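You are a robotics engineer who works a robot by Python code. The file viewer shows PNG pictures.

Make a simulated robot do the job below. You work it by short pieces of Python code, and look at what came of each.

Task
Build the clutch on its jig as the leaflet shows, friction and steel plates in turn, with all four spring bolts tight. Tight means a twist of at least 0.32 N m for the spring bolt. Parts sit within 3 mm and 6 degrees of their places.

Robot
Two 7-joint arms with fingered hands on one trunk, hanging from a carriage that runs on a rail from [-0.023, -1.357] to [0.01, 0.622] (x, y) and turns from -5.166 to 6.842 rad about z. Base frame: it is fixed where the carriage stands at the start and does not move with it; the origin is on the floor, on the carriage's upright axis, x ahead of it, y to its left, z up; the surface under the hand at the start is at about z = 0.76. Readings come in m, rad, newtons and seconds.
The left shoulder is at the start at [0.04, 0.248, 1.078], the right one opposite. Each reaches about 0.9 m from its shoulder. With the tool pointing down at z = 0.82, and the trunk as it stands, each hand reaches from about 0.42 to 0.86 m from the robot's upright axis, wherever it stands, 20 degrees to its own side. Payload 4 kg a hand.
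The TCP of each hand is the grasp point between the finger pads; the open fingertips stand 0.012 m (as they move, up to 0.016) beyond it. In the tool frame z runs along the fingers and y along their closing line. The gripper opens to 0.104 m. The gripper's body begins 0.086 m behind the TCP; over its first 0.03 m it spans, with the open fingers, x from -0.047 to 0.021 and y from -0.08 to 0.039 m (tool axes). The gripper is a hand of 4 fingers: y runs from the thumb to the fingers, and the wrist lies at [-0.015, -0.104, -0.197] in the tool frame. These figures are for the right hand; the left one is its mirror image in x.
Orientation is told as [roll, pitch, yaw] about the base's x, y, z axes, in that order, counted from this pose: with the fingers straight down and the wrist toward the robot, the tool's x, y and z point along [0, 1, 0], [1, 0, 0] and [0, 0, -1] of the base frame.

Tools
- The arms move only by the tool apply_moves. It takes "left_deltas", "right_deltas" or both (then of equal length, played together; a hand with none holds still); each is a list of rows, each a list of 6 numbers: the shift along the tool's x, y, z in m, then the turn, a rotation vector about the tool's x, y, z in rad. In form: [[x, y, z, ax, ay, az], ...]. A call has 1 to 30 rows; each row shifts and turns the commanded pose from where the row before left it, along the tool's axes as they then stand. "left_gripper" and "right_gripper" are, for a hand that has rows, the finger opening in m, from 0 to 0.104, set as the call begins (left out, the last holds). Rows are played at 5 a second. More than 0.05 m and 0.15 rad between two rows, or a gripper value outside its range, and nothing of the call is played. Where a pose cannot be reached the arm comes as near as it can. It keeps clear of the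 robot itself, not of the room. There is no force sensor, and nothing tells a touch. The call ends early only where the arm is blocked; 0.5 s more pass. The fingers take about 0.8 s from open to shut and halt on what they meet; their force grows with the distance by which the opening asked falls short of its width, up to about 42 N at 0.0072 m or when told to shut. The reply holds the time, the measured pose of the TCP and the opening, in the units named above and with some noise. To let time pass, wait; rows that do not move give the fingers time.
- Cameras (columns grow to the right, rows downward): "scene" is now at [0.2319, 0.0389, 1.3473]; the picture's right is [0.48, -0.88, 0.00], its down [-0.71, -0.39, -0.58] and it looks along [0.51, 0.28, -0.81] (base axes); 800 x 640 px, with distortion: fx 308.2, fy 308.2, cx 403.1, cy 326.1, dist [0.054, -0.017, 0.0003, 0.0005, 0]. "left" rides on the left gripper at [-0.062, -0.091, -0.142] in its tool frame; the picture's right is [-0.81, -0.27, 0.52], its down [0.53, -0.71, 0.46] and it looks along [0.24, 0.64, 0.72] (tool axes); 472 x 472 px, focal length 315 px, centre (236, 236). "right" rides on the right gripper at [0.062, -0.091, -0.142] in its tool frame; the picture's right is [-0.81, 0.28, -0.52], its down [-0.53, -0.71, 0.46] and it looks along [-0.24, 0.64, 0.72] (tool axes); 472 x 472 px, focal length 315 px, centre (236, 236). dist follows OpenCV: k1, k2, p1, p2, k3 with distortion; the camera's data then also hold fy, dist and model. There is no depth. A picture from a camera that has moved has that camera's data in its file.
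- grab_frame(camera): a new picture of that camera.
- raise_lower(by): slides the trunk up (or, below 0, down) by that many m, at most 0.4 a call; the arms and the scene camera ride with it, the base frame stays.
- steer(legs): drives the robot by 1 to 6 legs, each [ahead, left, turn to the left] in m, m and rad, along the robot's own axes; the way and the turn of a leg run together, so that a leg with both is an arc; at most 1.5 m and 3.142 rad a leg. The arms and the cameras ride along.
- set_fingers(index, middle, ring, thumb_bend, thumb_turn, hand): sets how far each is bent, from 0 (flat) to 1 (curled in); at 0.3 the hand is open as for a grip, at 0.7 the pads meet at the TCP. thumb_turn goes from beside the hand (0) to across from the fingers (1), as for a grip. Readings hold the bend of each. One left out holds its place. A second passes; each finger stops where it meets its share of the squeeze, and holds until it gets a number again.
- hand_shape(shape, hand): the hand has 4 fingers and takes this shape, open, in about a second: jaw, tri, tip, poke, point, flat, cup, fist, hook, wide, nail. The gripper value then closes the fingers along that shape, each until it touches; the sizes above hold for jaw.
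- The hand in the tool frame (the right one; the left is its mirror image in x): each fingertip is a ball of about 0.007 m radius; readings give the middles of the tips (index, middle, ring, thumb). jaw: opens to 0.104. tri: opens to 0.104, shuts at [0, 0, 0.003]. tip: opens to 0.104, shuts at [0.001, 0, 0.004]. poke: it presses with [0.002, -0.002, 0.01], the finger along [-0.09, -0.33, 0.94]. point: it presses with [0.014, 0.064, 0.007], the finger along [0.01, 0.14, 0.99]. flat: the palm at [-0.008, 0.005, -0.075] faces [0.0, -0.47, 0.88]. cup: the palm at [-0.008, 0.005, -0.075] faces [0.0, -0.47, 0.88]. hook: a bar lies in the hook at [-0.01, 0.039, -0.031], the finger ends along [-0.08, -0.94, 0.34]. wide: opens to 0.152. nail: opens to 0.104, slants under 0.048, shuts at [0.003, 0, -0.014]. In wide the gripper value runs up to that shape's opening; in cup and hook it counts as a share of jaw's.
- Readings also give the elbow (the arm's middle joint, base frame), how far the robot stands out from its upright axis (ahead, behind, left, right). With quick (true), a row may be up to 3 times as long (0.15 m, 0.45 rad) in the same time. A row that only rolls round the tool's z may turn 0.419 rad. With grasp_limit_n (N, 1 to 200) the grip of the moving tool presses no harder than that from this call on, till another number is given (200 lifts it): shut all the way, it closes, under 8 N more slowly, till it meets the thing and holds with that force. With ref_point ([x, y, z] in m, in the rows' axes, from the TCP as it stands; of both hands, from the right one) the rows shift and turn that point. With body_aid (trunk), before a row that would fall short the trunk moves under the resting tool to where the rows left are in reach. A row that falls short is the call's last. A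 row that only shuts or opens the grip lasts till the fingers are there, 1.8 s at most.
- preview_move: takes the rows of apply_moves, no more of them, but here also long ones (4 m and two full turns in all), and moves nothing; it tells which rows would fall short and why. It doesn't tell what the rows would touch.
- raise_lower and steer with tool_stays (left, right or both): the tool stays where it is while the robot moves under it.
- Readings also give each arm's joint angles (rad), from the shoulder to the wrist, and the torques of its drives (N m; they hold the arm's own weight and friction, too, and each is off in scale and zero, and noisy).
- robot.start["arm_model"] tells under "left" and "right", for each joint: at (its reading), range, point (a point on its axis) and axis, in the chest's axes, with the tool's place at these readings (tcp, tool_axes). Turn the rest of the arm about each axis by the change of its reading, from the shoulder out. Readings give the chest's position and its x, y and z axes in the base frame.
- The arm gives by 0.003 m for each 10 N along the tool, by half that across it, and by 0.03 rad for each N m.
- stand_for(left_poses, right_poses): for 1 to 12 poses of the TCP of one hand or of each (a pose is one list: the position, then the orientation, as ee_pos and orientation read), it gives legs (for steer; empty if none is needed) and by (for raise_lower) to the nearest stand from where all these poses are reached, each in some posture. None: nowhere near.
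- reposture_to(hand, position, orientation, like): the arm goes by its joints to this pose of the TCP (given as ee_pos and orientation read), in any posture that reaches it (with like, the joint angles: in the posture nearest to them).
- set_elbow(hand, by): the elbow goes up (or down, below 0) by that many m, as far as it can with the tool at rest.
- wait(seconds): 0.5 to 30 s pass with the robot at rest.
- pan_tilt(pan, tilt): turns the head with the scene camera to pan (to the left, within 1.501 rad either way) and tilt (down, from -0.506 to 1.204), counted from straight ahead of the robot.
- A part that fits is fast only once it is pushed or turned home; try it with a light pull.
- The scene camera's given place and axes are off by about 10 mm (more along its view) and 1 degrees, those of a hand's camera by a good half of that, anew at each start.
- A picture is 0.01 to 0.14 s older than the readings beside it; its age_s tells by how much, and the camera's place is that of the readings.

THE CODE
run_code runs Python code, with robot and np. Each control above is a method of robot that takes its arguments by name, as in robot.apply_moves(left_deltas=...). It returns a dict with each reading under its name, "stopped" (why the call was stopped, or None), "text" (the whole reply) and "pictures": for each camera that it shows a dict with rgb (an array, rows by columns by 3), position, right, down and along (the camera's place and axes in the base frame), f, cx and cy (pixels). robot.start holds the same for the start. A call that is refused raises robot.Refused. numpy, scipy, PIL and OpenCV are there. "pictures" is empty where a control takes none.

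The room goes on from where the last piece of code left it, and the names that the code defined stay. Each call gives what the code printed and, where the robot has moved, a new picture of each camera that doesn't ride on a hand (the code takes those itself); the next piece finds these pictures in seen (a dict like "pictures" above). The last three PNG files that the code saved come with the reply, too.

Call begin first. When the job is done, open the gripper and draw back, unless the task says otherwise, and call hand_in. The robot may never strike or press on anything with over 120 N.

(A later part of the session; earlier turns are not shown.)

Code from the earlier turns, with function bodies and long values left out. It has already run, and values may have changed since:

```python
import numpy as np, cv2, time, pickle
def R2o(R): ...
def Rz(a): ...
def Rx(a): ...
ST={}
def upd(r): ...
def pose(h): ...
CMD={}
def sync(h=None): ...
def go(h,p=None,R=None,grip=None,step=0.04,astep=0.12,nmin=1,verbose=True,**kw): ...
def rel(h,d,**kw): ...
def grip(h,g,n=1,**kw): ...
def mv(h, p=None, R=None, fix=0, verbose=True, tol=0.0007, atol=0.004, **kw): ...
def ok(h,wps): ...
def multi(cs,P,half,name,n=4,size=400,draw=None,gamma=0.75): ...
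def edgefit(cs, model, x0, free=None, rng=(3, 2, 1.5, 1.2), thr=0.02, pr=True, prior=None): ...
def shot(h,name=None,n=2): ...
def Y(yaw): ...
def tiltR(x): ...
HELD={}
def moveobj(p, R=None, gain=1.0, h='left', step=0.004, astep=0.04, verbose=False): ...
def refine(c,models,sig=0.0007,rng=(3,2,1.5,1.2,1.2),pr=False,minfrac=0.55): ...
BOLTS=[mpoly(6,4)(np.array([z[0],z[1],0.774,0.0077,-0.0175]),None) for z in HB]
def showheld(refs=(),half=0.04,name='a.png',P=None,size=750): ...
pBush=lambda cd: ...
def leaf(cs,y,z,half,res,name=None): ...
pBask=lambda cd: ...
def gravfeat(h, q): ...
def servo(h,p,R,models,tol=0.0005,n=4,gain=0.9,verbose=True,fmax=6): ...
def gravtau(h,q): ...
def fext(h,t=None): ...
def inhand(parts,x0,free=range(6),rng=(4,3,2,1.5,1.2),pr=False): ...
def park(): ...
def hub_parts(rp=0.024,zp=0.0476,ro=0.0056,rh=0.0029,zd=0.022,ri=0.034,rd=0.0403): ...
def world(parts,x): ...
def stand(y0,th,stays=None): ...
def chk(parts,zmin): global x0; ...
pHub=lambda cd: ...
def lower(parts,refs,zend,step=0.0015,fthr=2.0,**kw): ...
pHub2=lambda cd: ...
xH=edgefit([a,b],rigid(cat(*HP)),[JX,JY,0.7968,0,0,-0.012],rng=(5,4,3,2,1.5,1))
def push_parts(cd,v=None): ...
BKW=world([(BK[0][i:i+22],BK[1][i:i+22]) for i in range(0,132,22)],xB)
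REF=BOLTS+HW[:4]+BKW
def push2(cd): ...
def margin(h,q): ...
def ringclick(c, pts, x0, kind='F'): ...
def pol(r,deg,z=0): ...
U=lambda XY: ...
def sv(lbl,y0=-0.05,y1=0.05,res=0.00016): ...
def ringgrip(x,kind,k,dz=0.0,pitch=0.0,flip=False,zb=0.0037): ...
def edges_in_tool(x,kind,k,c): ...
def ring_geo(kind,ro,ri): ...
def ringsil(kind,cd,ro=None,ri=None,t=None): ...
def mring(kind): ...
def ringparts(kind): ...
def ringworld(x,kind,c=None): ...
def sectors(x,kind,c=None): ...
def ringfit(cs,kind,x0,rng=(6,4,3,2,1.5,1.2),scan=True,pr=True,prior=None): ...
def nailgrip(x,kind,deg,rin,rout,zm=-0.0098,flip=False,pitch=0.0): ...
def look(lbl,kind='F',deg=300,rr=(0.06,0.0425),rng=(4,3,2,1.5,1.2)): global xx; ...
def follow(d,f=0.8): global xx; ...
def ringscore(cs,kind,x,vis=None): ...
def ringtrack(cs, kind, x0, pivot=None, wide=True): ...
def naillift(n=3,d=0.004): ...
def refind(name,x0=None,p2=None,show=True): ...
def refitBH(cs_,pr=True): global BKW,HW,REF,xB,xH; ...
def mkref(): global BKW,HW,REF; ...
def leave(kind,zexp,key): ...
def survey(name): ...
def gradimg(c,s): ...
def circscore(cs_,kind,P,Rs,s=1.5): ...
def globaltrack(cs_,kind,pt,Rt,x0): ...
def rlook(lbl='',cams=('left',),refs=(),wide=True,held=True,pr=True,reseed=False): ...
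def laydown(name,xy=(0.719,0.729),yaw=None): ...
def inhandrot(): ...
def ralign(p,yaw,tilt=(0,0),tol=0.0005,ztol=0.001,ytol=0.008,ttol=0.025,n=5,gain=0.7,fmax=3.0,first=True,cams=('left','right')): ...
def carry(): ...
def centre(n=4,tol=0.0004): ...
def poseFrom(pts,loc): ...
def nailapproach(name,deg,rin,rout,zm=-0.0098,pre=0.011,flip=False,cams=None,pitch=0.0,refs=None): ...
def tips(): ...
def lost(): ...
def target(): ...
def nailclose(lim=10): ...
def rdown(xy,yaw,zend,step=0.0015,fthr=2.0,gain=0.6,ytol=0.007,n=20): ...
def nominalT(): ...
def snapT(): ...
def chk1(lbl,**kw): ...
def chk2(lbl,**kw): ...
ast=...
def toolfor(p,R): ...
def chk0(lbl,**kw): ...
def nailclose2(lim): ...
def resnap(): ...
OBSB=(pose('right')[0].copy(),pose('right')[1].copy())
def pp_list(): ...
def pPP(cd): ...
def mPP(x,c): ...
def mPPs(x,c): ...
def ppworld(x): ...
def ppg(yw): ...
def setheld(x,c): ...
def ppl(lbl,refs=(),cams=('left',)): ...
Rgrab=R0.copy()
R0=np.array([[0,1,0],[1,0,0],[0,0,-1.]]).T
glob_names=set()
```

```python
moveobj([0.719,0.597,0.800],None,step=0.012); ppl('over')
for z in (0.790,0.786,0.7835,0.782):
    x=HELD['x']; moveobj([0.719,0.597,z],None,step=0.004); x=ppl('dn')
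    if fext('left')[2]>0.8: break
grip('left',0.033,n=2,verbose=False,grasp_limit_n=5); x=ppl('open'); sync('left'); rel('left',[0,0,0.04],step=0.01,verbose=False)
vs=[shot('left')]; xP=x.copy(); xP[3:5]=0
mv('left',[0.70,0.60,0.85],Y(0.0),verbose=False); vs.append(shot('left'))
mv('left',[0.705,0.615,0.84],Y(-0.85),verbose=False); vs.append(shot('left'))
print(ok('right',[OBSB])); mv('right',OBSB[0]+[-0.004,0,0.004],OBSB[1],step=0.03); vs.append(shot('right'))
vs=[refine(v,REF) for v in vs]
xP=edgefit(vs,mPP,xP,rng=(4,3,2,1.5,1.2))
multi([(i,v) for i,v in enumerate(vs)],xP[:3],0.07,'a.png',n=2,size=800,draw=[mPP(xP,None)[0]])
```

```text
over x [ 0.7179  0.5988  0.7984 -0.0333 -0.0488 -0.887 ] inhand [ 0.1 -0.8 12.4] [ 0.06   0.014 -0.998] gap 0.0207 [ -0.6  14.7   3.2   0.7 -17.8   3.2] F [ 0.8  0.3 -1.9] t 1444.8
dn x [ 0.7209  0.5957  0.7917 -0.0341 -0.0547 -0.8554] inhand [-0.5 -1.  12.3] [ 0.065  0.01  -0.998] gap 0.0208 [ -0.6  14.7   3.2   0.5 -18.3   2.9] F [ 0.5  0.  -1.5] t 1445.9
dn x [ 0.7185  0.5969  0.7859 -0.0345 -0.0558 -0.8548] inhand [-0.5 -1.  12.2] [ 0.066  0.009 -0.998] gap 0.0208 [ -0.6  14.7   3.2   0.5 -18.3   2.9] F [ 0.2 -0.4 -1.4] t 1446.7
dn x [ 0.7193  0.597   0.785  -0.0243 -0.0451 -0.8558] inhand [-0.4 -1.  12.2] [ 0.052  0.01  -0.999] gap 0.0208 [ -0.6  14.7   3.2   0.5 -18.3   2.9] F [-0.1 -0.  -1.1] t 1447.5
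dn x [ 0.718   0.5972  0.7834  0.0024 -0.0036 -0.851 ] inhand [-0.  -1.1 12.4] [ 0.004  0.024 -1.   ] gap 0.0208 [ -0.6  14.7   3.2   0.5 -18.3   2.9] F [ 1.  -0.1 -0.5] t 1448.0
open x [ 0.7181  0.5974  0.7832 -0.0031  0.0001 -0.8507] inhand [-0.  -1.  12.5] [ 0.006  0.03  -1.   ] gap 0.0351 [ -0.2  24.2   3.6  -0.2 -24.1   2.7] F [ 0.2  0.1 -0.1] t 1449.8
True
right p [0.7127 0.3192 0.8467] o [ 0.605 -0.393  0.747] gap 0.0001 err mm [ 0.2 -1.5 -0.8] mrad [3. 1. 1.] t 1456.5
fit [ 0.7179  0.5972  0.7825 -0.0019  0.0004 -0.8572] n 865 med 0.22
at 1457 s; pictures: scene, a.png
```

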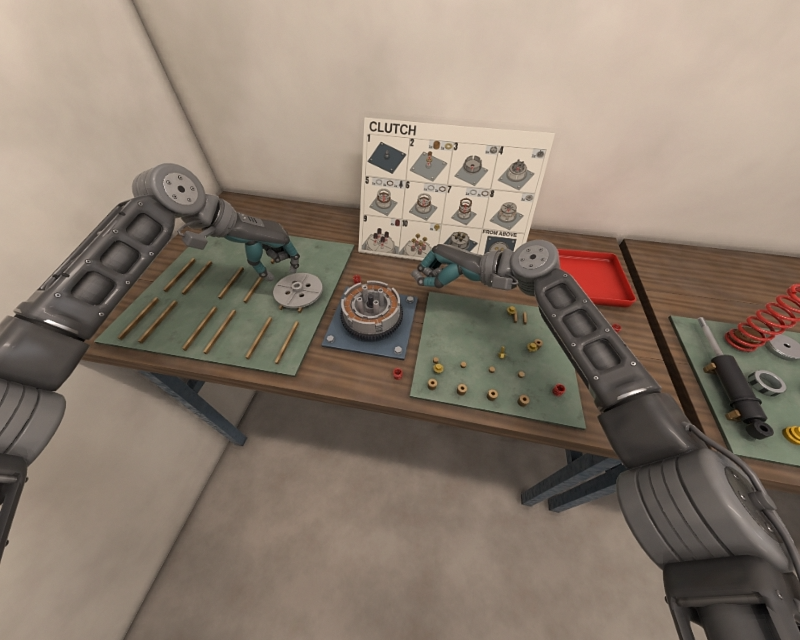

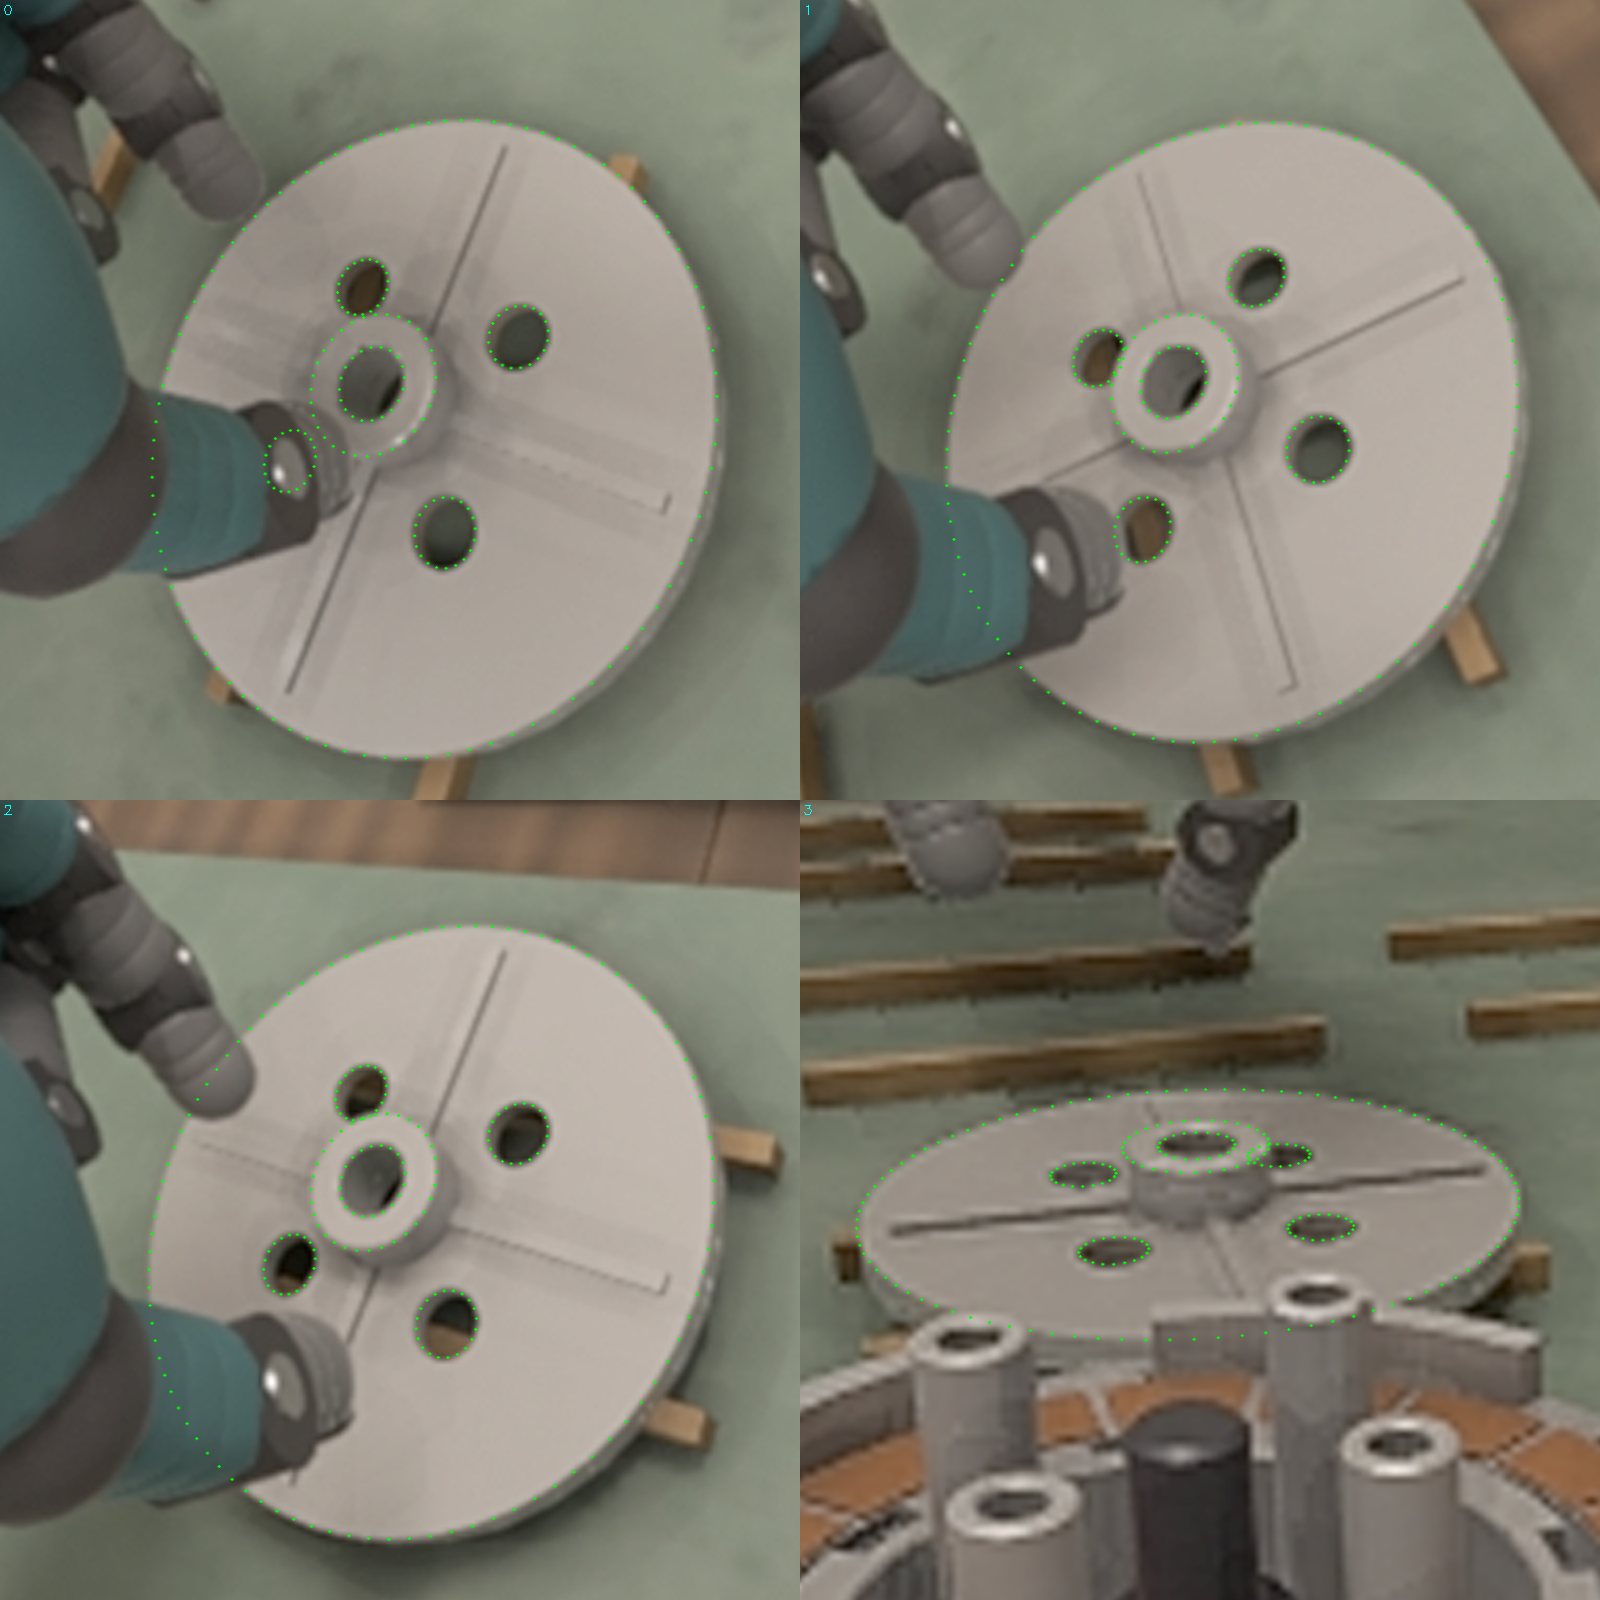

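```python
def ppgrab(yw,ox=-0.0007,oy=-0.0008,dep=0.0112,lim=10):
    global xP
    M=ppworld(xP); Rg=Y(yw)@Rx(0.035)
    if abs((Rg@np.array([0,-0.019,0.0025]))[2]-(Rg@np.array([0,0.019,0.0041]))[2])>0.001: Rg=Y(yw)@Rx(-0.035)
    pg=xP[:3]-Rg@np.array([ox,oy,dep])
    mv('left',pg+[0,0,0.025],Rg,grip=0.031,grasp_limit_n=5,step=0.015,astep=0.08,verbose=False)
    servo('left',pg+[0,0,0.013],Rg,M,tol=0.0008,n=3,gain=0.7,fmax=3.5,verbose=False)
    servo('left',pg+[0,0,0.004],Rg,M,tol=0.0006,n=4,gain=0.6,fmax=3.5,verbose=False)
    c=servo('left',pg,Rg,M,tol=0.0003,n=6,gain=0.55,fmax=4)
    setheld(xP,c)
    grip('left',0.024,n=2,verbose=False,grasp_limit_n=5); ppl('24')
    grip('left',0.0,n=3,verbose=False,grasp_limit_n=lim); ppl('shut'); sync('left')
    for d in (0.003,0.003,0.005):
        rel('left',[0,0,d],verbose=False,step=0.003); ppl('lift')
ppgrab(xP[5]); upd(robot.wait(seconds=1)); ppl('wait',refs=REF,cams=('left','right'))
showheld(half=0.07,size=900)
```

```text
servo err mm [-0.8  0.3  3.7] mrad [-3. -0.  0.] F [-0.2  0.  -0. ]
  servo err mm [ 0.4 -0.6  3. ] mrad [-5. -1. -0.] F [-0.6  0.2  0.4]
  servo err mm [0.2 0.3 1.6] mrad [-3. -0.  0.] F [-0.4  0.1 -0.1]
  servo err mm [0.1 0.4 0.6] mrad [-4. -0.  1.] F [-0.6 -0.2  0.3]
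  servo err mm [-0.9 -0.6 -0.6] mrad [-3. -1.  1.] F [-0.5  0.1  0.4]
  servo err mm [-0.8 -0.6  0.3] mrad [-3. -1.  1.] F [ 0.4 -0.3 -0.6]
  servo err mm [ 0.1 -0.4  0.1] mrad [-5. -0.  2.] F [ 0.2 -0.1 -0.1]
24 x [ 0.7189  0.5966  0.7824  0.0013  0.0015 -0.8595] inhand [-0.2  0.1 12.2] [-0.002  0.039 -0.999] gap 0.0243 [ -1.9  18.8   3.1  -1.  -18.2   3. ] F [-0.8 -0.1  0.9] t 1465.2
shut x [ 0.7191  0.5965  0.7825  0.0002  0.0025 -0.8636] inhand [-0.2 -0.  12.4] [-0.     0.038 -0.999] gap 0.022 [ -1.3  15.8   2.5  -0.9 -16.6   3.8] F [-1.4  0.8  2.6] t 1466.1
lift x [ 0.7192  0.5962  0.7824  0.0005 -0.0004 -0.8672] inhand [ 0.1  0.1 12.7] [-0.004  0.037 -0.999] gap 0.0231 [ -1.2  17.2   3.   -0.9 -16.6   3.8] F [-0.6  0.2 -1.1] t 1466.8
lift x [ 0.7195  0.5959  0.7856 -0.0099  0.0167 -0.8714] inhand [ 0.2  0.6 13.3] [ 0.017  0.041 -0.999] gap 0.0213 [ -0.3  16.8   4.1  -0.9 -16.6   3.8] F [ 0.5 -0.6 -2. ] t 1467.3
lift x [ 0.7193  0.5957  0.7908 -0.0037  0.0125 -0.8688] inhand [ 0.2  0.5 13.2] [ 0.01   0.043 -0.999] gap 0.0208 [ -0.3  16.8   4.1  -0.9 -16.6   3.8] F [ 0.1 -0.1 -1.7] t 1468.2
wait x [ 0.7189  0.5964  0.7908 -0.0026  0.0203 -0.8643] inhand [ 0.1  0.  12.8] [ 0.015  0.05  -0.999] gap 0.0196 [ -0.1  16.2   3.3  -0.9 -16.6   3.8] F [-0.2  0.1 -1.1] t 1469.2
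at 1469 s; pictures: scene, a.png
```

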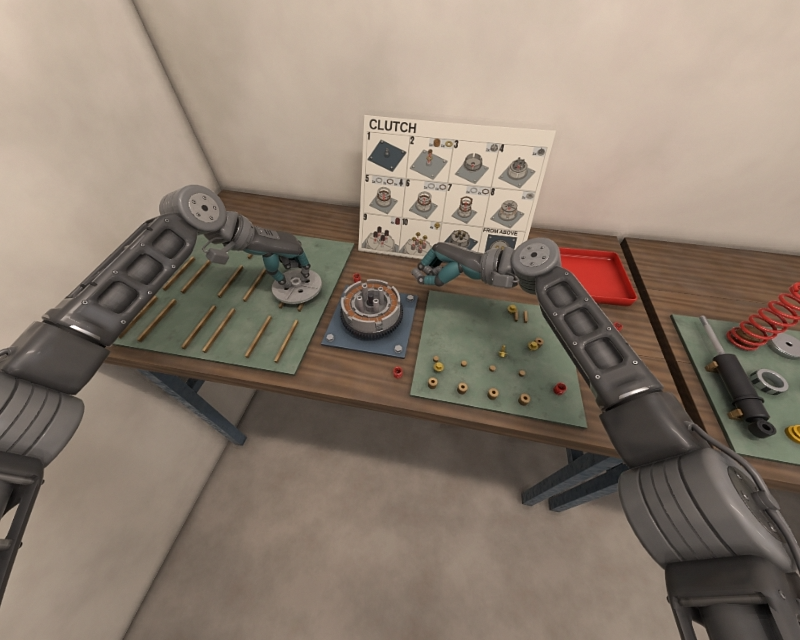

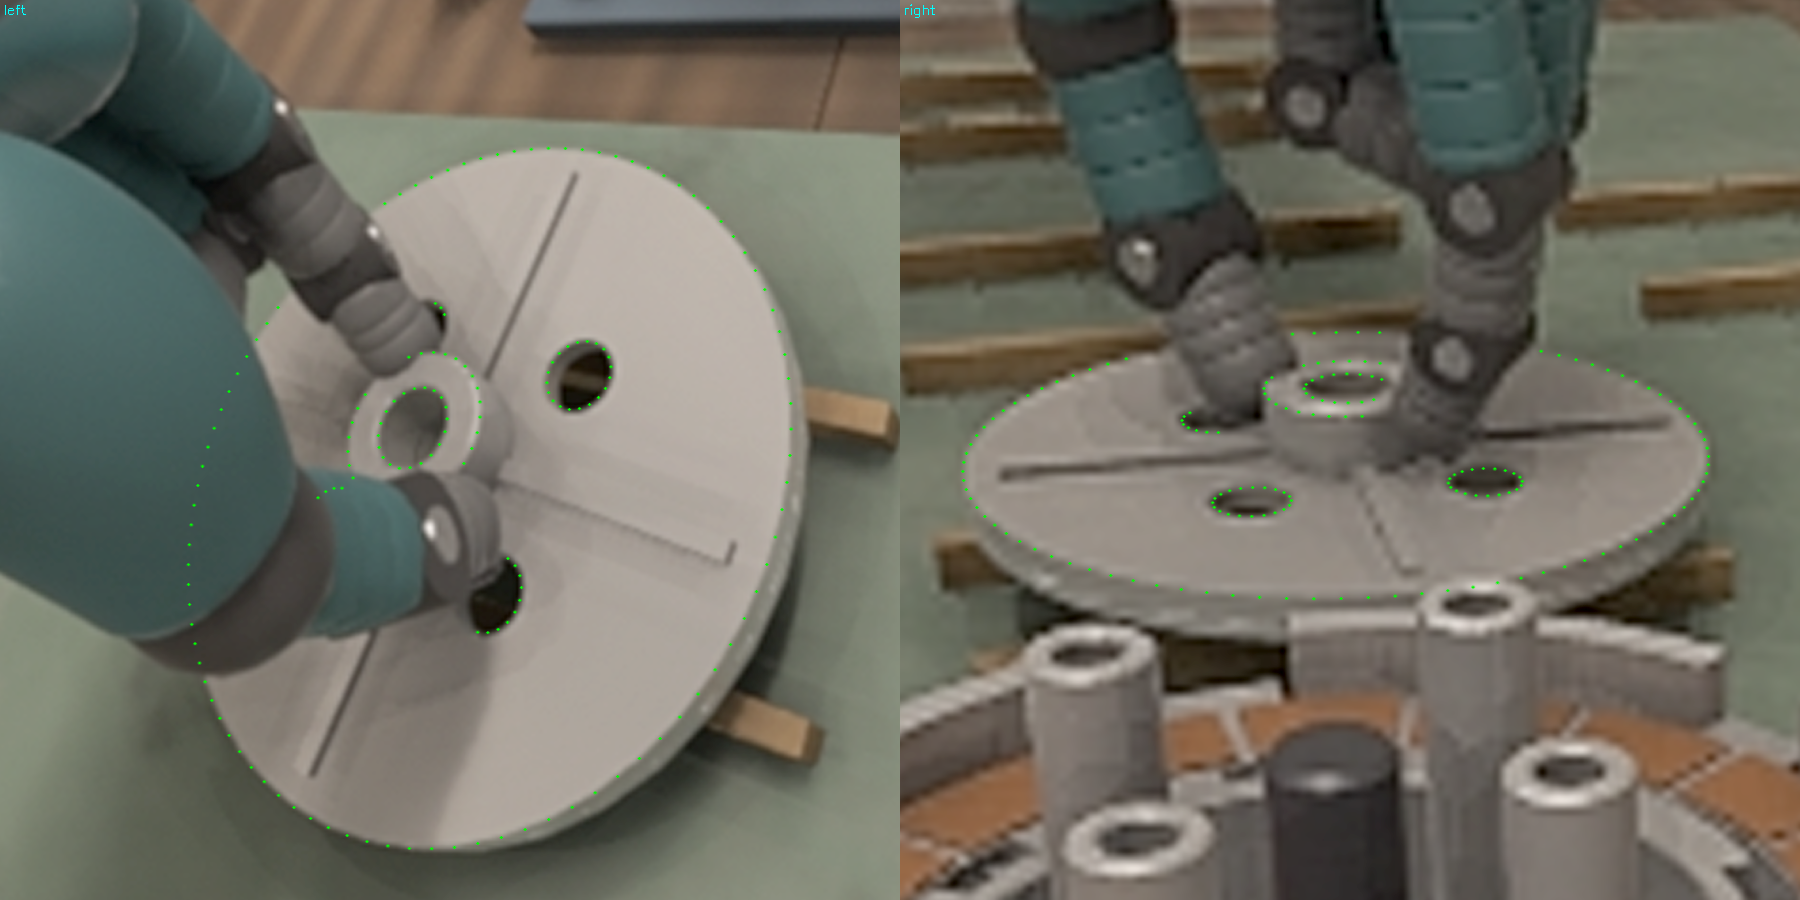

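```python
kw=dict(refs=REF,cams=('left','right'))
for z in (0.785,0.7828):
    x=HELD['x']; moveobj([x[0],x[1],z],None,step=0.004); ppl('dn',**kw)
grip('left',0.029,n=2,verbose=False,grasp_limit_n=5); x=ppl('open',**kw); xP=x.copy()
for i in range(5):
    T=HELD['T'][0]; pt,Rt=HELD['cs'][0]['tool']; d=Rt@(T-np.array([-0.0002,-0.0006,0.0105]))
    if abs(T[2]-0.0105)<0.0003 and abs(T[0]+0.0002)<0.0005: break
    CMD['left']=(pt.copy(),Rt.copy()); rel('left',d*0.7,verbose=False)
    c=refine(shot('left'),REF); setheld(xP,c); ppl('adj',**kw)
    if fext('left')[2]>3: break
grip('left',0.024,n=2,verbose=False,grasp_limit_n=5); ppl('24',**kw)
grip('left',0.0,n=3,verbose=False,grasp_limit_n=10); ppl('shut',**kw); sync('left')
for d in (0.003,0.003,0.005):
    rel('left',[0,0,d],verbose=False,step=0.003); ppl('lift',**kw)
showheld(half=0.07,size=900)
```

```text
dn x [ 0.7197  0.5967  0.7851 -0.0061  0.0201 -0.8639] inhand [ 0.3  0.3 13.3] [ 0.016  0.046 -0.999] gap 0.0196 [ -0.1  16.2   3.3  -0.9 -16.6   3.8] F [-0.5  0.2 -0.9] t 1470.0
dn x [ 0.7195  0.5966  0.7822  0.0008  0.0008 -0.8651] inhand [ 0.4  0.2 13. ] [-0.004  0.039 -0.999] gap 0.0196 [ -0.1  16.2   3.3  -0.9 -16.6   3.8] F [-0.6 -0.1 -1.1] t 1470.4
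open x [ 0.7194  0.5966  0.7824 -0.0003  0.0016 -0.8711] inhand [ 0.1 -0.1 13.4] [-0.001  0.04  -0.999] gap 0.0302 [ -0.4  21.7   3.9  -0.7 -22.4   3.1] F [-0.1  0.   0.3] t 1471.9
adj x [ 0.7194  0.5968  0.7824  0.0008  0.0008 -0.8666] inhand [-0.4 -0.9 12.6] [-0.002  0.039 -0.999] gap 0.0303 [ -0.4  21.7   3.9  -0.7 -22.4   3.1] F [-0.3 -0.4  0.2] t 1472.6
adj x [ 0.7194  0.5968  0.7824  0.0013 -0.0006 -0.8677] inhand [-0.8  0.1 10.4] [-0.003  0.039 -0.999] gap 0.0303 [ -0.4  21.7   3.9  -0.7 -22.4   3.1] F [-0.5  0.1  0.6] t 1473.3
adj x [ 0.7195  0.5968  0.7825  0.001  -0.0005 -0.8706] inhand [-0.3 -0.5 10.2] [-0.003  0.038 -0.999] gap 0.0303 [ -0.4  21.7   3.9  -0.7 -22.4   3.1] F [-0.3 -0.   0.1] t 1473.8
adj x [ 0.7195  0.5968  0.7825  0.0005 -0.0006 -0.87  ] inhand [-0.3 -0.6 10.2] [-0.003  0.038 -0.999] gap 0.0303 [ -0.4  21.7   3.9  -0.7 -22.4   3.1] F [-0.1  0.2 -0.2] t 1474.1
adj x [ 0.7195  0.5968  0.7825  0.0012 -0.0014 -0.8649] inhand [ 0.6 -0.1 10.4] [-0.004  0.037 -0.999] gap 0.0303 [ -0.4  21.7   3.9  -0.7 -22.4   3.1] F [-0.4 -0.   0.1] t 1474.6
24 x [ 0.7196  0.5968  0.7825  0.0013  0.0003 -0.866 ] inhand [ 0.5  0.2 10.7] [-0.002  0.038 -0.999] gap 0.026 [ -0.4  17.8   3.3   0.2 -18.4   1.9] F [-0.3 -0.2  0.3] t 1475.7
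shut x [ 0.7198  0.5964  0.7824  0.0019  0.0026 -0.879 ] inhand [-0.3  0.4 11.1] [-0.001  0.042 -0.999] gap 0.0222 [ -1.9  17.3   4.   -1.4 -17.9   3.2] F [0.  0.4 1.9] t 1476.6
lift x [ 0.7194  0.5966  0.7833 -0.0301  0.0048 -0.8765] inhand [ 0.   0.2 11.6] [ 0.022  0.017 -1.   ] gap 0.0234 [ -0.9  16.7   3.8   0.3 -18.5   3.3] F [ 0.6 -0.6 -2.4] t 1477.3
lift x [ 0.7196  0.5969  0.787  -0.0368  0.0276 -0.8712] inhand [ 0.2  0.2 12. ] [ 0.043  0.029 -0.999] gap 0.0193 [  0.1  17.4   4.2  -0.3 -17.7   2.3] F [-0.1  0.1 -1.3] t 1478.0
lift x [ 0.719   0.5959  0.7918 -0.0577  0.0575 -0.8658] inhand [-0.   0.  12.2] [ 0.08   0.032 -0.996] gap 0.018 [  0.   15.4   5.   -0.3 -17.7   2.3] F [ 0.7 -0.4 -2.2] t 1478.8
at 1479 s; pictures: scene, a.png
```

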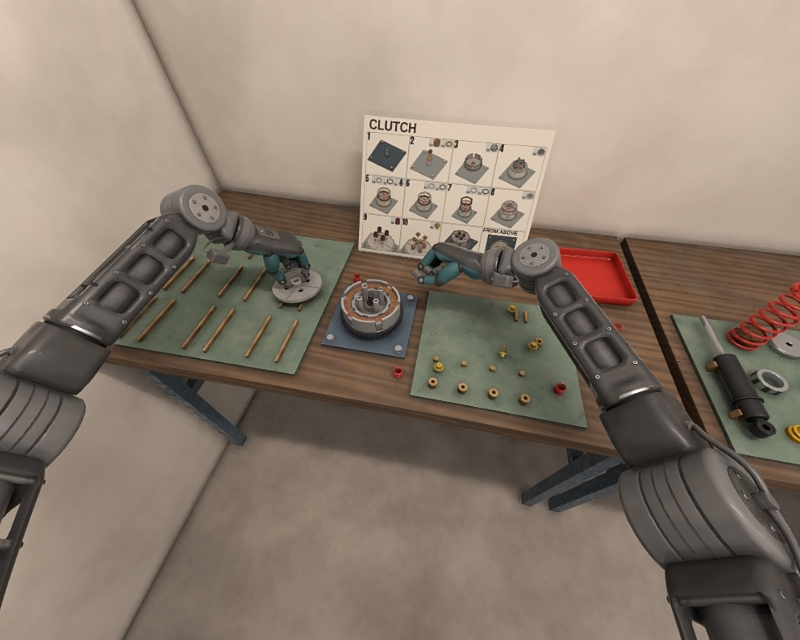

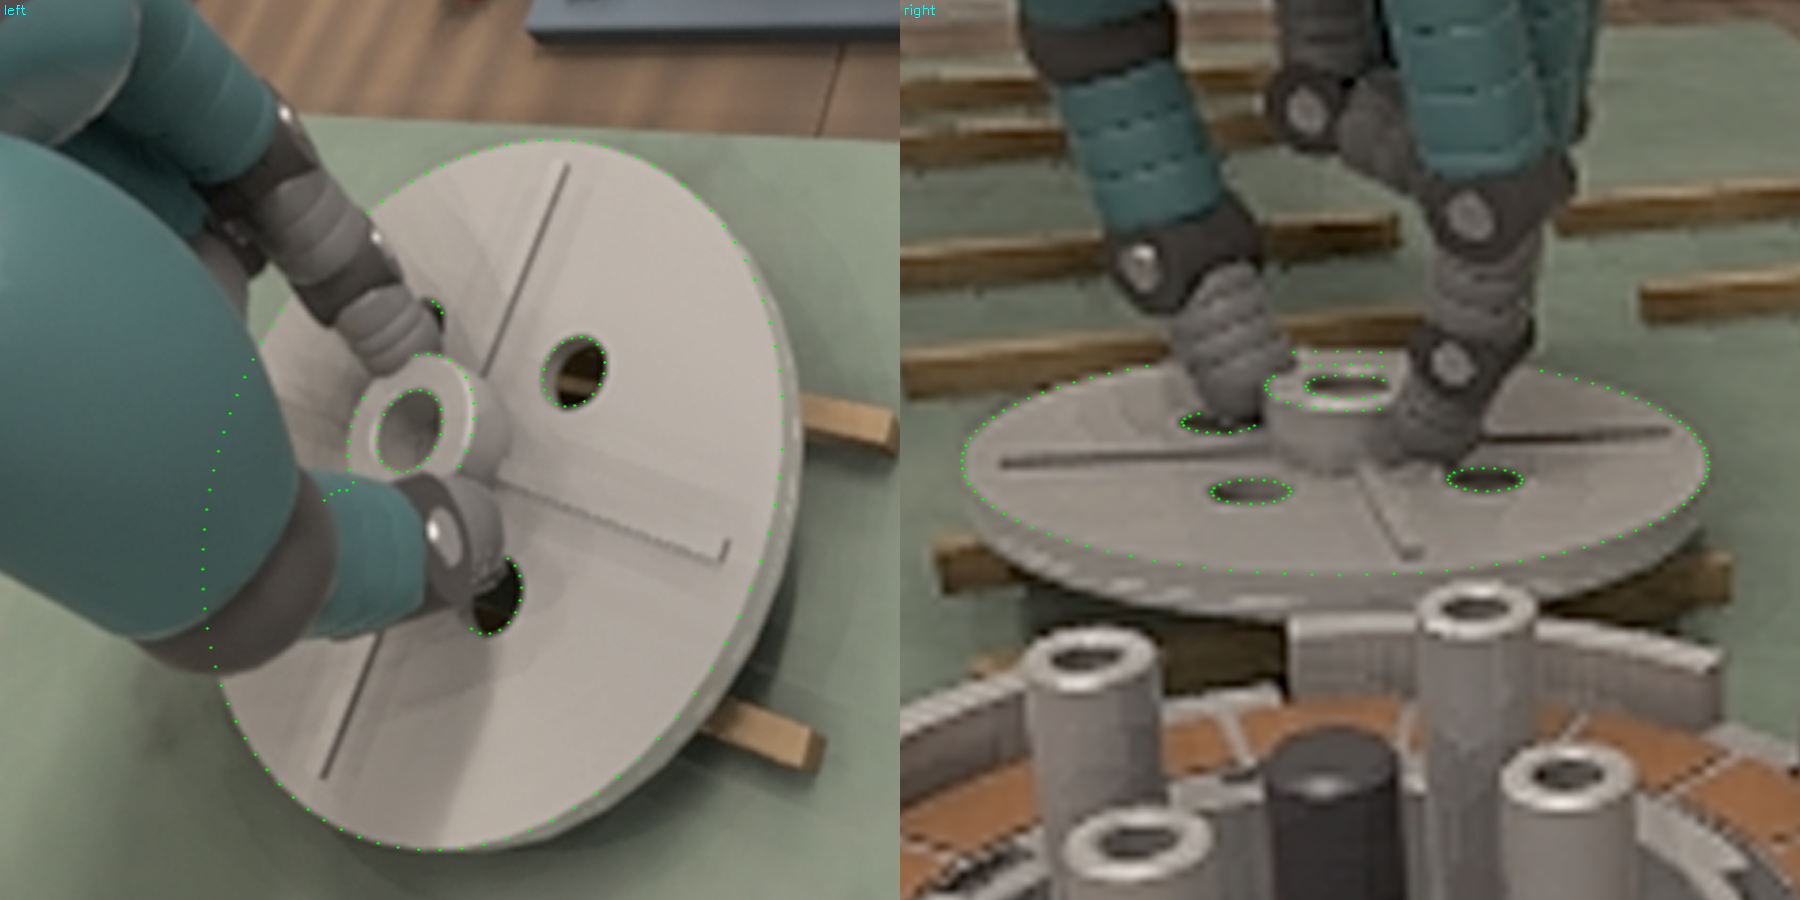

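```python
yawP=xH[5]+np.pi/4-np.pi/2; xyP=xH[:2].copy(); print(xyP,yawP)
x=HELD['x']; moveobj([x[0],x[1],0.800],Rz(yawP),step=0.005,astep=0.03); ppl('level',**kw)
upd(robot.wait(seconds=1)); ppl('wait',**kw)
if HELD['T'][0][2]<0.0128:
    for p in ([0.712,0.585,0.835],[0.70,0.545,0.863],[0.685,0.48,0.863],[*xyP,0.862]):
        moveobj(p,None,step=0.011); ppl('carry',**kw)
        if HELD['T'][0][2]>0.0137 or ST['left_finger_gap']<0.015: break
showheld(REF,half=0.07,size=900)
```

```text
[0.6722 0.4114] -0.85407793933552
level x [ 0.7184  0.5956  0.8004 -0.001   0.0044 -0.8608] inhand [-0.   0.1 12.3] [ 0.082  0.032 -0.996] gap 0.018 [  0.   15.4   5.   -0.3 -17.7   2.3] F [-0.4 -0.3 -1.1] t 1479.7
wait x [ 0.7185  0.596   0.8002 -0.0027  0.0059 -0.8611] inhand [-0.1  0.1 12.2] [ 0.083  0.032 -0.996] gap 0.018 [  0.   15.4   5.   -0.3 -17.7   2.3] F [-0.4  0.1 -1.2] t 1480.7
carry x [ 0.7112  0.5848  0.8349 -0.0137  0.0078 -0.8673] inhand [-0.3 -0.1 11.9] [ 0.092  0.026 -0.995] gap 0.0191 [  0.   15.4   5.   -0.3 -17.7   2.3] F [ 0.1  0.  -1.3] t 1482.0
carry x [ 0.7011  0.5458  0.8646 -0.0154  0.007  -0.8694] inhand [-0.2 -0.  12.1] [ 0.093  0.024 -0.995] gap 0.0189 [  0.   15.4   5.   -0.3 -17.7   2.3] F [-0.   0.4 -1.2] t 1483.4
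carry x [ 0.684   0.478   0.8604 -0.0163  0.0085 -0.8665] inhand [-0.2  0.  12.2] [ 0.093  0.023 -0.995] gap 0.0189 [  0.   15.4   5.   -0.3 -17.7   2.3] F [-0.6  0.2 -0.7] t 1485.2
carry x [ 0.674   0.4125  0.8618 -0.0161  0.0089 -0.8705] inhand [-0.2  0.1 12.3] [ 0.094  0.023 -0.995] gap 0.0189 [  0.   15.4   5.   -0.3 -17.7   2.3] F [-0.3  0.2 -1.3] t 1487.0
at 1487 s; pictures: scene, a.png
```

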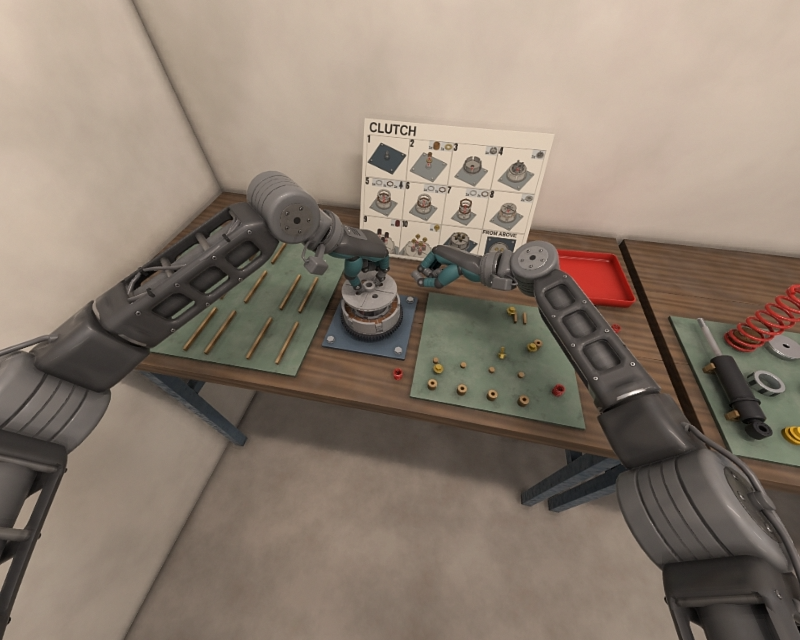

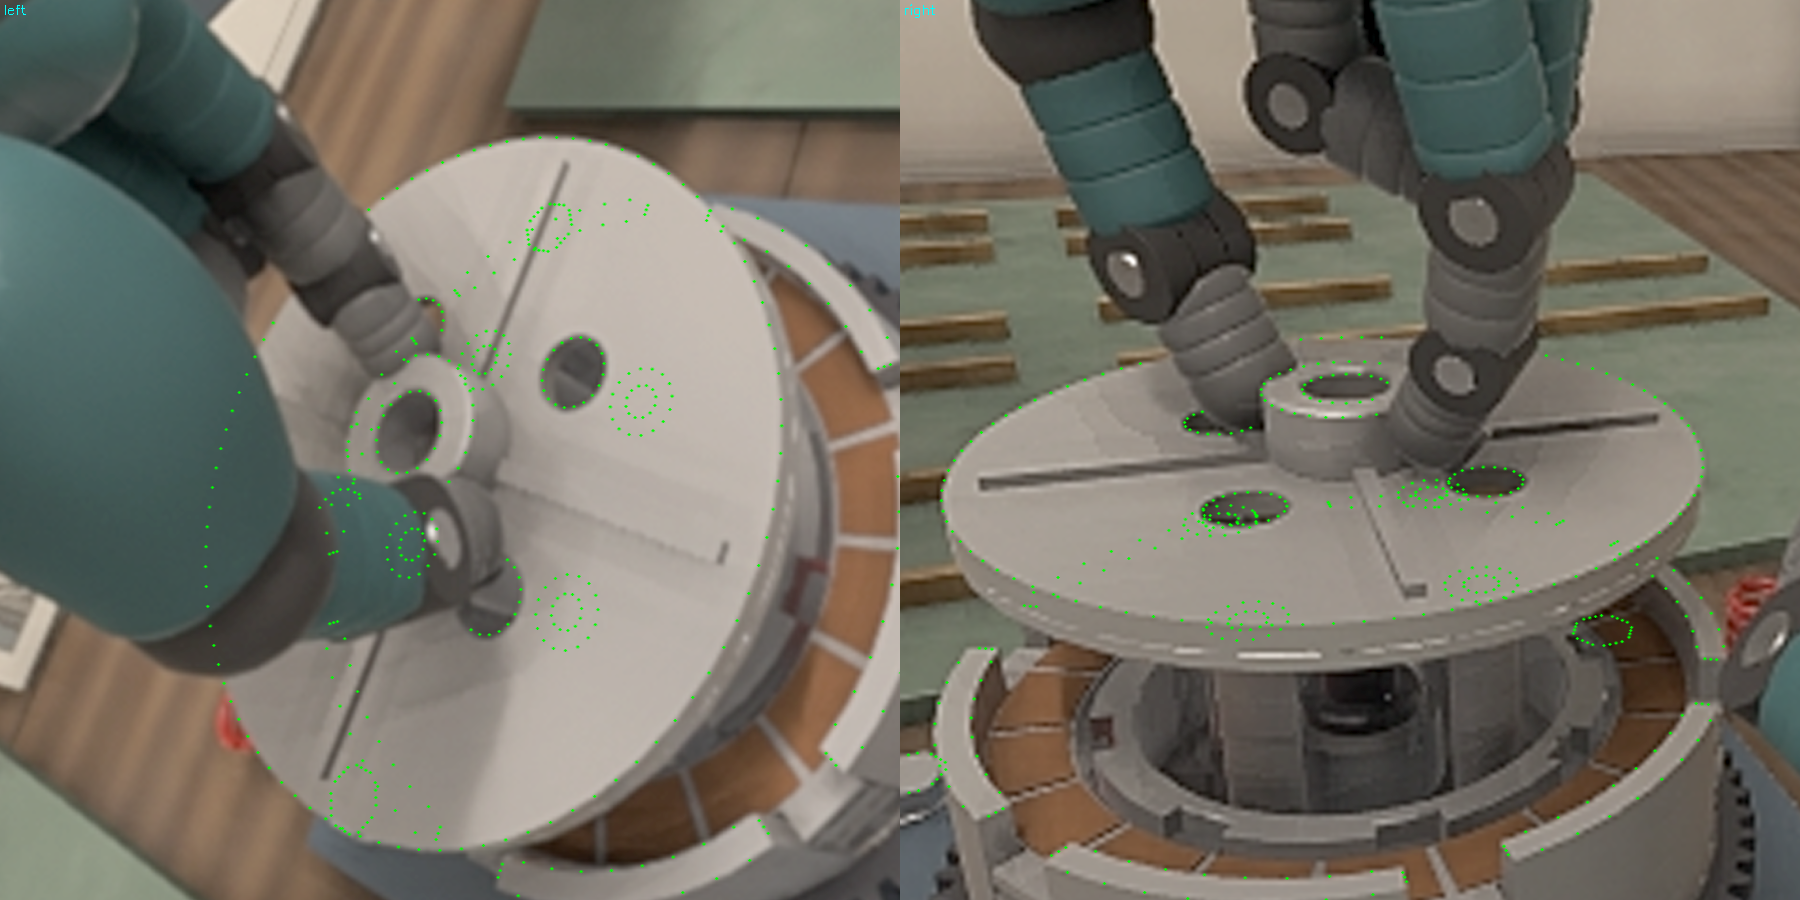

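```python
REFP=BOLTS+BKW; kw=dict(refs=REFP,cams=('left','right'))
def ppstep(z,gain=0.7):
    x=HELD['x']; e=xyP-x[:2]; y=x.copy()
    if np.hypot(x[3],x[4])>0.012: y[3:5]=0
    if abs(x[5]-yawP)>0.006: y[5]=yawP
    moveobj([*(x[:2]+e*(gain if np.linalg.norm(e)<0.0015 else 0.9)),z],tiltR(y)); x=ppl('s',**kw); return x
def ppok(x,t=0.0004): return np.linalg.norm(xyP-x[:2])<t and abs(x[5]-yawP)<0.008 and np.hypot(x[3],x[4])<0.015
x=ppl('0',**kw)
for i in range(6):
    x=ppstep(0.8555)
    if ppok(x): break
for i in range(22):
    x=ppstep(x[2]-(0.0011 if ppok(x,0.0006) else 0),0.6); F=fext('left')
    if F[2]>0.8 or x[2]<0.8445 or np.linalg.norm(F[:2])>2.5: break
showheld(REF,half=0.07,size=900)
```

```text
0 x [ 0.674   0.4125  0.8618 -0.0161  0.0089 -0.8714] inhand [-0.2  0.1 12.3] [ 0.094  0.023 -0.995] gap 0.0189 [  0.   15.4   5.   -0.3 -17.7   2.3] F [-0.3  0.2 -1.3] t 1487.0
s x [ 0.6732  0.4111  0.8555 -0.0017 -0.0021 -0.8394] inhand [-0.1  0.1 12.4] [ 0.093  0.024 -0.995] gap 0.0189 [  0.   15.4   5.   -0.3 -17.7   2.3] F [-0.4  0.3 -0.7] t 1487.9
s x [ 0.673   0.411   0.8554  0.0001 -0.003  -0.8558] inhand [-0.1  0.1 12.4] [ 0.093  0.023 -0.995] gap 0.0189 [  0.   15.4   5.   -0.3 -17.7   2.3] F [ 0.1  0.  -1.8] t 1488.5
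s x [ 0.6715  0.4118  0.8558 -0.0015  0.0002 -0.8635] inhand [-0.3 -0.2 11.7] [ 0.096  0.024 -0.995] gap 0.0189 [  0.   15.4   5.   -0.3 -17.7   2.3] F [ 0.2  0.1 -1. ] t 1489.0
s x [ 0.6715  0.4106  0.8552 -0.0018 -0.     -0.8515] inhand [-0.2 -0.  12.1] [ 0.094  0.023 -0.995] gap 0.0189 [  0.   15.4   5.   -0.3 -17.7   2.3] F [ 0.5 -0.5 -1.9] t 1489.7
s x [ 0.672   0.4117  0.8562 -0.0008 -0.0013 -0.8489] inhand [-0.1  0.1 12.3] [ 0.093  0.023 -0.995] gap 0.0189 [  0.   15.4   5.   -0.3 -17.7   2.3] F [ 0.6 -0.4 -1.9] t 1490.1
s x [ 0.6719  0.4118  0.8547 -0.0013 -0.0012 -0.8479] inhand [-0.1  0.1 12.3] [ 0.093  0.024 -0.995] gap 0.0189 [  0.   15.4   5.   -0.3 -17.7   2.3] F [-0.6  0.1 -1.1] t 1490.6
s x [ 0.6719  0.4108  0.854  -0.0012 -0.0005 -0.8552] inhand [-0.2 -0.  12.1] [ 0.093  0.023 -0.995] gap 0.0189 [  0.   15.4   5.   -0.3 -17.7   2.3] F [ 0.8 -0.5 -2.1] t 1491.3
s x [ 0.6725  0.4119  0.8549 -0.0013 -0.001  -0.8542] inhand [-0.2 -0.1 12. ] [ 0.093  0.023 -0.995] gap 0.0189 [  0.   15.4   5.   -0.3 -17.7   2.3] F [ 0.7 -0.5 -2.1] t 1491.8
s x [ 0.6726  0.4112  0.8535 -0.0031  0.0004 -0.85  ] inhand [-0.2  0.  12.2] [ 0.096  0.023 -0.995] gap 0.0189 [  0.   15.4   5.   -0.3 -17.7   2.3] F [-0.5  0.2 -1. ] t 1492.3
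s x [ 0.673   0.4112  0.8515 -0.0023 -0.0009 -0.8656] inhand [-0.2  0.  12.2] [ 0.094  0.023 -0.995] gap 0.0189 [  0.   15.4   5.   -0.3 -17.7   2.3] F [-0.4 -0.1 -1.5] t 1492.9
s x [ 0.6727  0.4113  0.852  -0.0026 -0.0003 -0.8495] inhand [-0.2 -0.  12.1] [ 0.094  0.024 -0.995] gap 0.0189 [  0.   15.4   5.   -0.3 -17.7   2.3] F [-0.7  0.2 -0.5] t 1493.6
s x [ 0.6714  0.4109  0.8497 -0.0027 -0.0004 -0.8442] inhand [-0.2 -0.  12.1] [ 0.095  0.023 -0.995] gap 0.0189 [  0.   15.4   5.   -0.3 -17.7   2.3] F [-0.  -0.1 -1.4] t 1494.1
s x [ 0.6711  0.4117  0.8503 -0.002  -0.0013 -0.8553] inhand [-0.2 -0.  12.1] [ 0.095  0.022 -0.995] gap 0.0189 [  0.   15.4   5.   -0.3 -17.7   2.3] F [ 0.5 -0.2 -1.4] t 1494.5
s x [ 0.6721  0.4123  0.8497 -0.0023 -0.0006 -0.852 ] inhand [-0.1  0.1 12.3] [ 0.094  0.022 -0.995] gap 0.0189 [  0.   15.4   5.   -0.3 -17.7   2.3] F [-0.5  0.7 -0.4] t 1494.9
s x [ 0.6719  0.4122  0.8496 -0.0026  0.0003 -0.8526] inhand [-0.2  0.  12.2] [ 0.095  0.022 -0.995] gap 0.0189 [  0.   15.4   5.   -0.3 -17.7   2.3] F [ 1.  -0.4 -2.5] t 1495.2
s x [ 0.6733  0.4105  0.8516 -0.0015 -0.0007 -0.8557] inhand [-0.1  0.1 12.5] [ 0.094  0.022 -0.995] gap 0.0189 [  0.   15.4   5.   -0.3 -17.7   2.3] F [ 0.4 -0.4 -1.6] t 1495.7
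s x [ 0.6721  0.4102  0.8511 -0.0016 -0.0014 -0.8591] inhand [-0.1  0.1 12.3] [ 0.094  0.023 -0.995] gap 0.0189 [  0.   15.4   5.   -0.3 -17.7   2.3] F [-0.6  0.1 -1. ] t 1496.1
s x [ 0.6716  0.4122  0.8515 -0.0013 -0.0004 -0.8522] inhand [-0.2 -0.  12.1] [ 0.094  0.024 -0.995] gap 0.0189 [  0.   15.4   5.   -0.3 -17.7   2.3] F [ 0.5  0.1 -1.6] t 1496.6
s x [ 0.6726  0.4114  0.8514 -0.0019 -0.0019 -0.8596] inhand [-0.1  0.1 12.4] [ 0.094  0.022 -0.995] gap 0.0189 [  0.   15.4   5.   -0.3 -17.7   2.3] F [ 0.2 -0.4 -1.3] t 1497.4
s x [ 0.6723  0.4121  0.8509 -0.0014 -0.0013 -0.8561] inhand [-0.2  0.1 12.3] [ 0.093  0.023 -0.995] gap 0.0189 [  0.   15.4   5.   -0.3 -17.7   2.3] F [-0.9  0.4 -0.6] t 1498.1
s x [ 0.6729  0.4119  0.8499 -0.0025 -0.0007 -0.8606] inhand [-0.2  0.1 12.4] [ 0.094  0.023 -0.995] gap 0.0189 [  0.   15.4   5.   -0.3 -17.7   2.3] F [-0.5  0.1 -1.3] t 1498.7
s x [ 0.6725  0.4113  0.8504 -0.0021 -0.0039 -0.8597] inhand [-0.1 -0.1 12.5] [ 0.093  0.021 -0.995] gap 0.0194 [  0.   15.4   5.   -0.3 -17.7   2.3] F [-0.2 -0.  -1.1] t 1499.2
s x [ 0.6725  0.4112  0.8499 -0.0016 -0.0037 -0.8565] inhand [-0.1 -0.1 12.4] [ 0.093  0.021 -0.995] gap 0.0194 [  0.   15.4   5.   -0.3 -17.7   2.3] F [-0.4  0.  -1.1] t 1499.7
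s x [ 0.6722  0.4122  0.8487 -0.0018 -0.0035 -0.8553] inhand [-0.1 -0.2 12.2] [ 0.092  0.023 -0.995] gap 0.0194 [  0.   15.4   5.   -0.3 -17.7   2.3] F [ 0.5 -0.2 -1.5] t 1500.3
s x [ 0.6712  0.4117  0.8485 -0.0067  0.0011 -0.8511] inhand [-0.2 -0.2 12.1] [ 0.098  0.021 -0.995] gap 0.0194 [  0.   15.4   5.   -0.3 -17.7   2.3] F [ 0.3 -0.2 -0.7] t 1500.6
s x [ 0.6716  0.4111  0.8485  0.0007 -0.0064 -0.8728] inhand [ 0.  -0.1 12.4] [ 0.089  0.021 -0.996] gap 0.0194 [  0.   15.4   5.   -0.3 -17.7   2.3] F [ 0.2  0.1 -0.7] t 1501.0
s x [ 0.6727  0.4113  0.8485 -0.0021 -0.0023 -0.8406] inhand [-0.1 -0.2 12.3] [ 0.093  0.022 -0.995] gap 0.0194 [  0.   15.4   5.   -0.3 -17.7   2.3] F [-0.7  0.3 -0.8] t 1501.6
at 1502 s; pictures: scene, a.png
```

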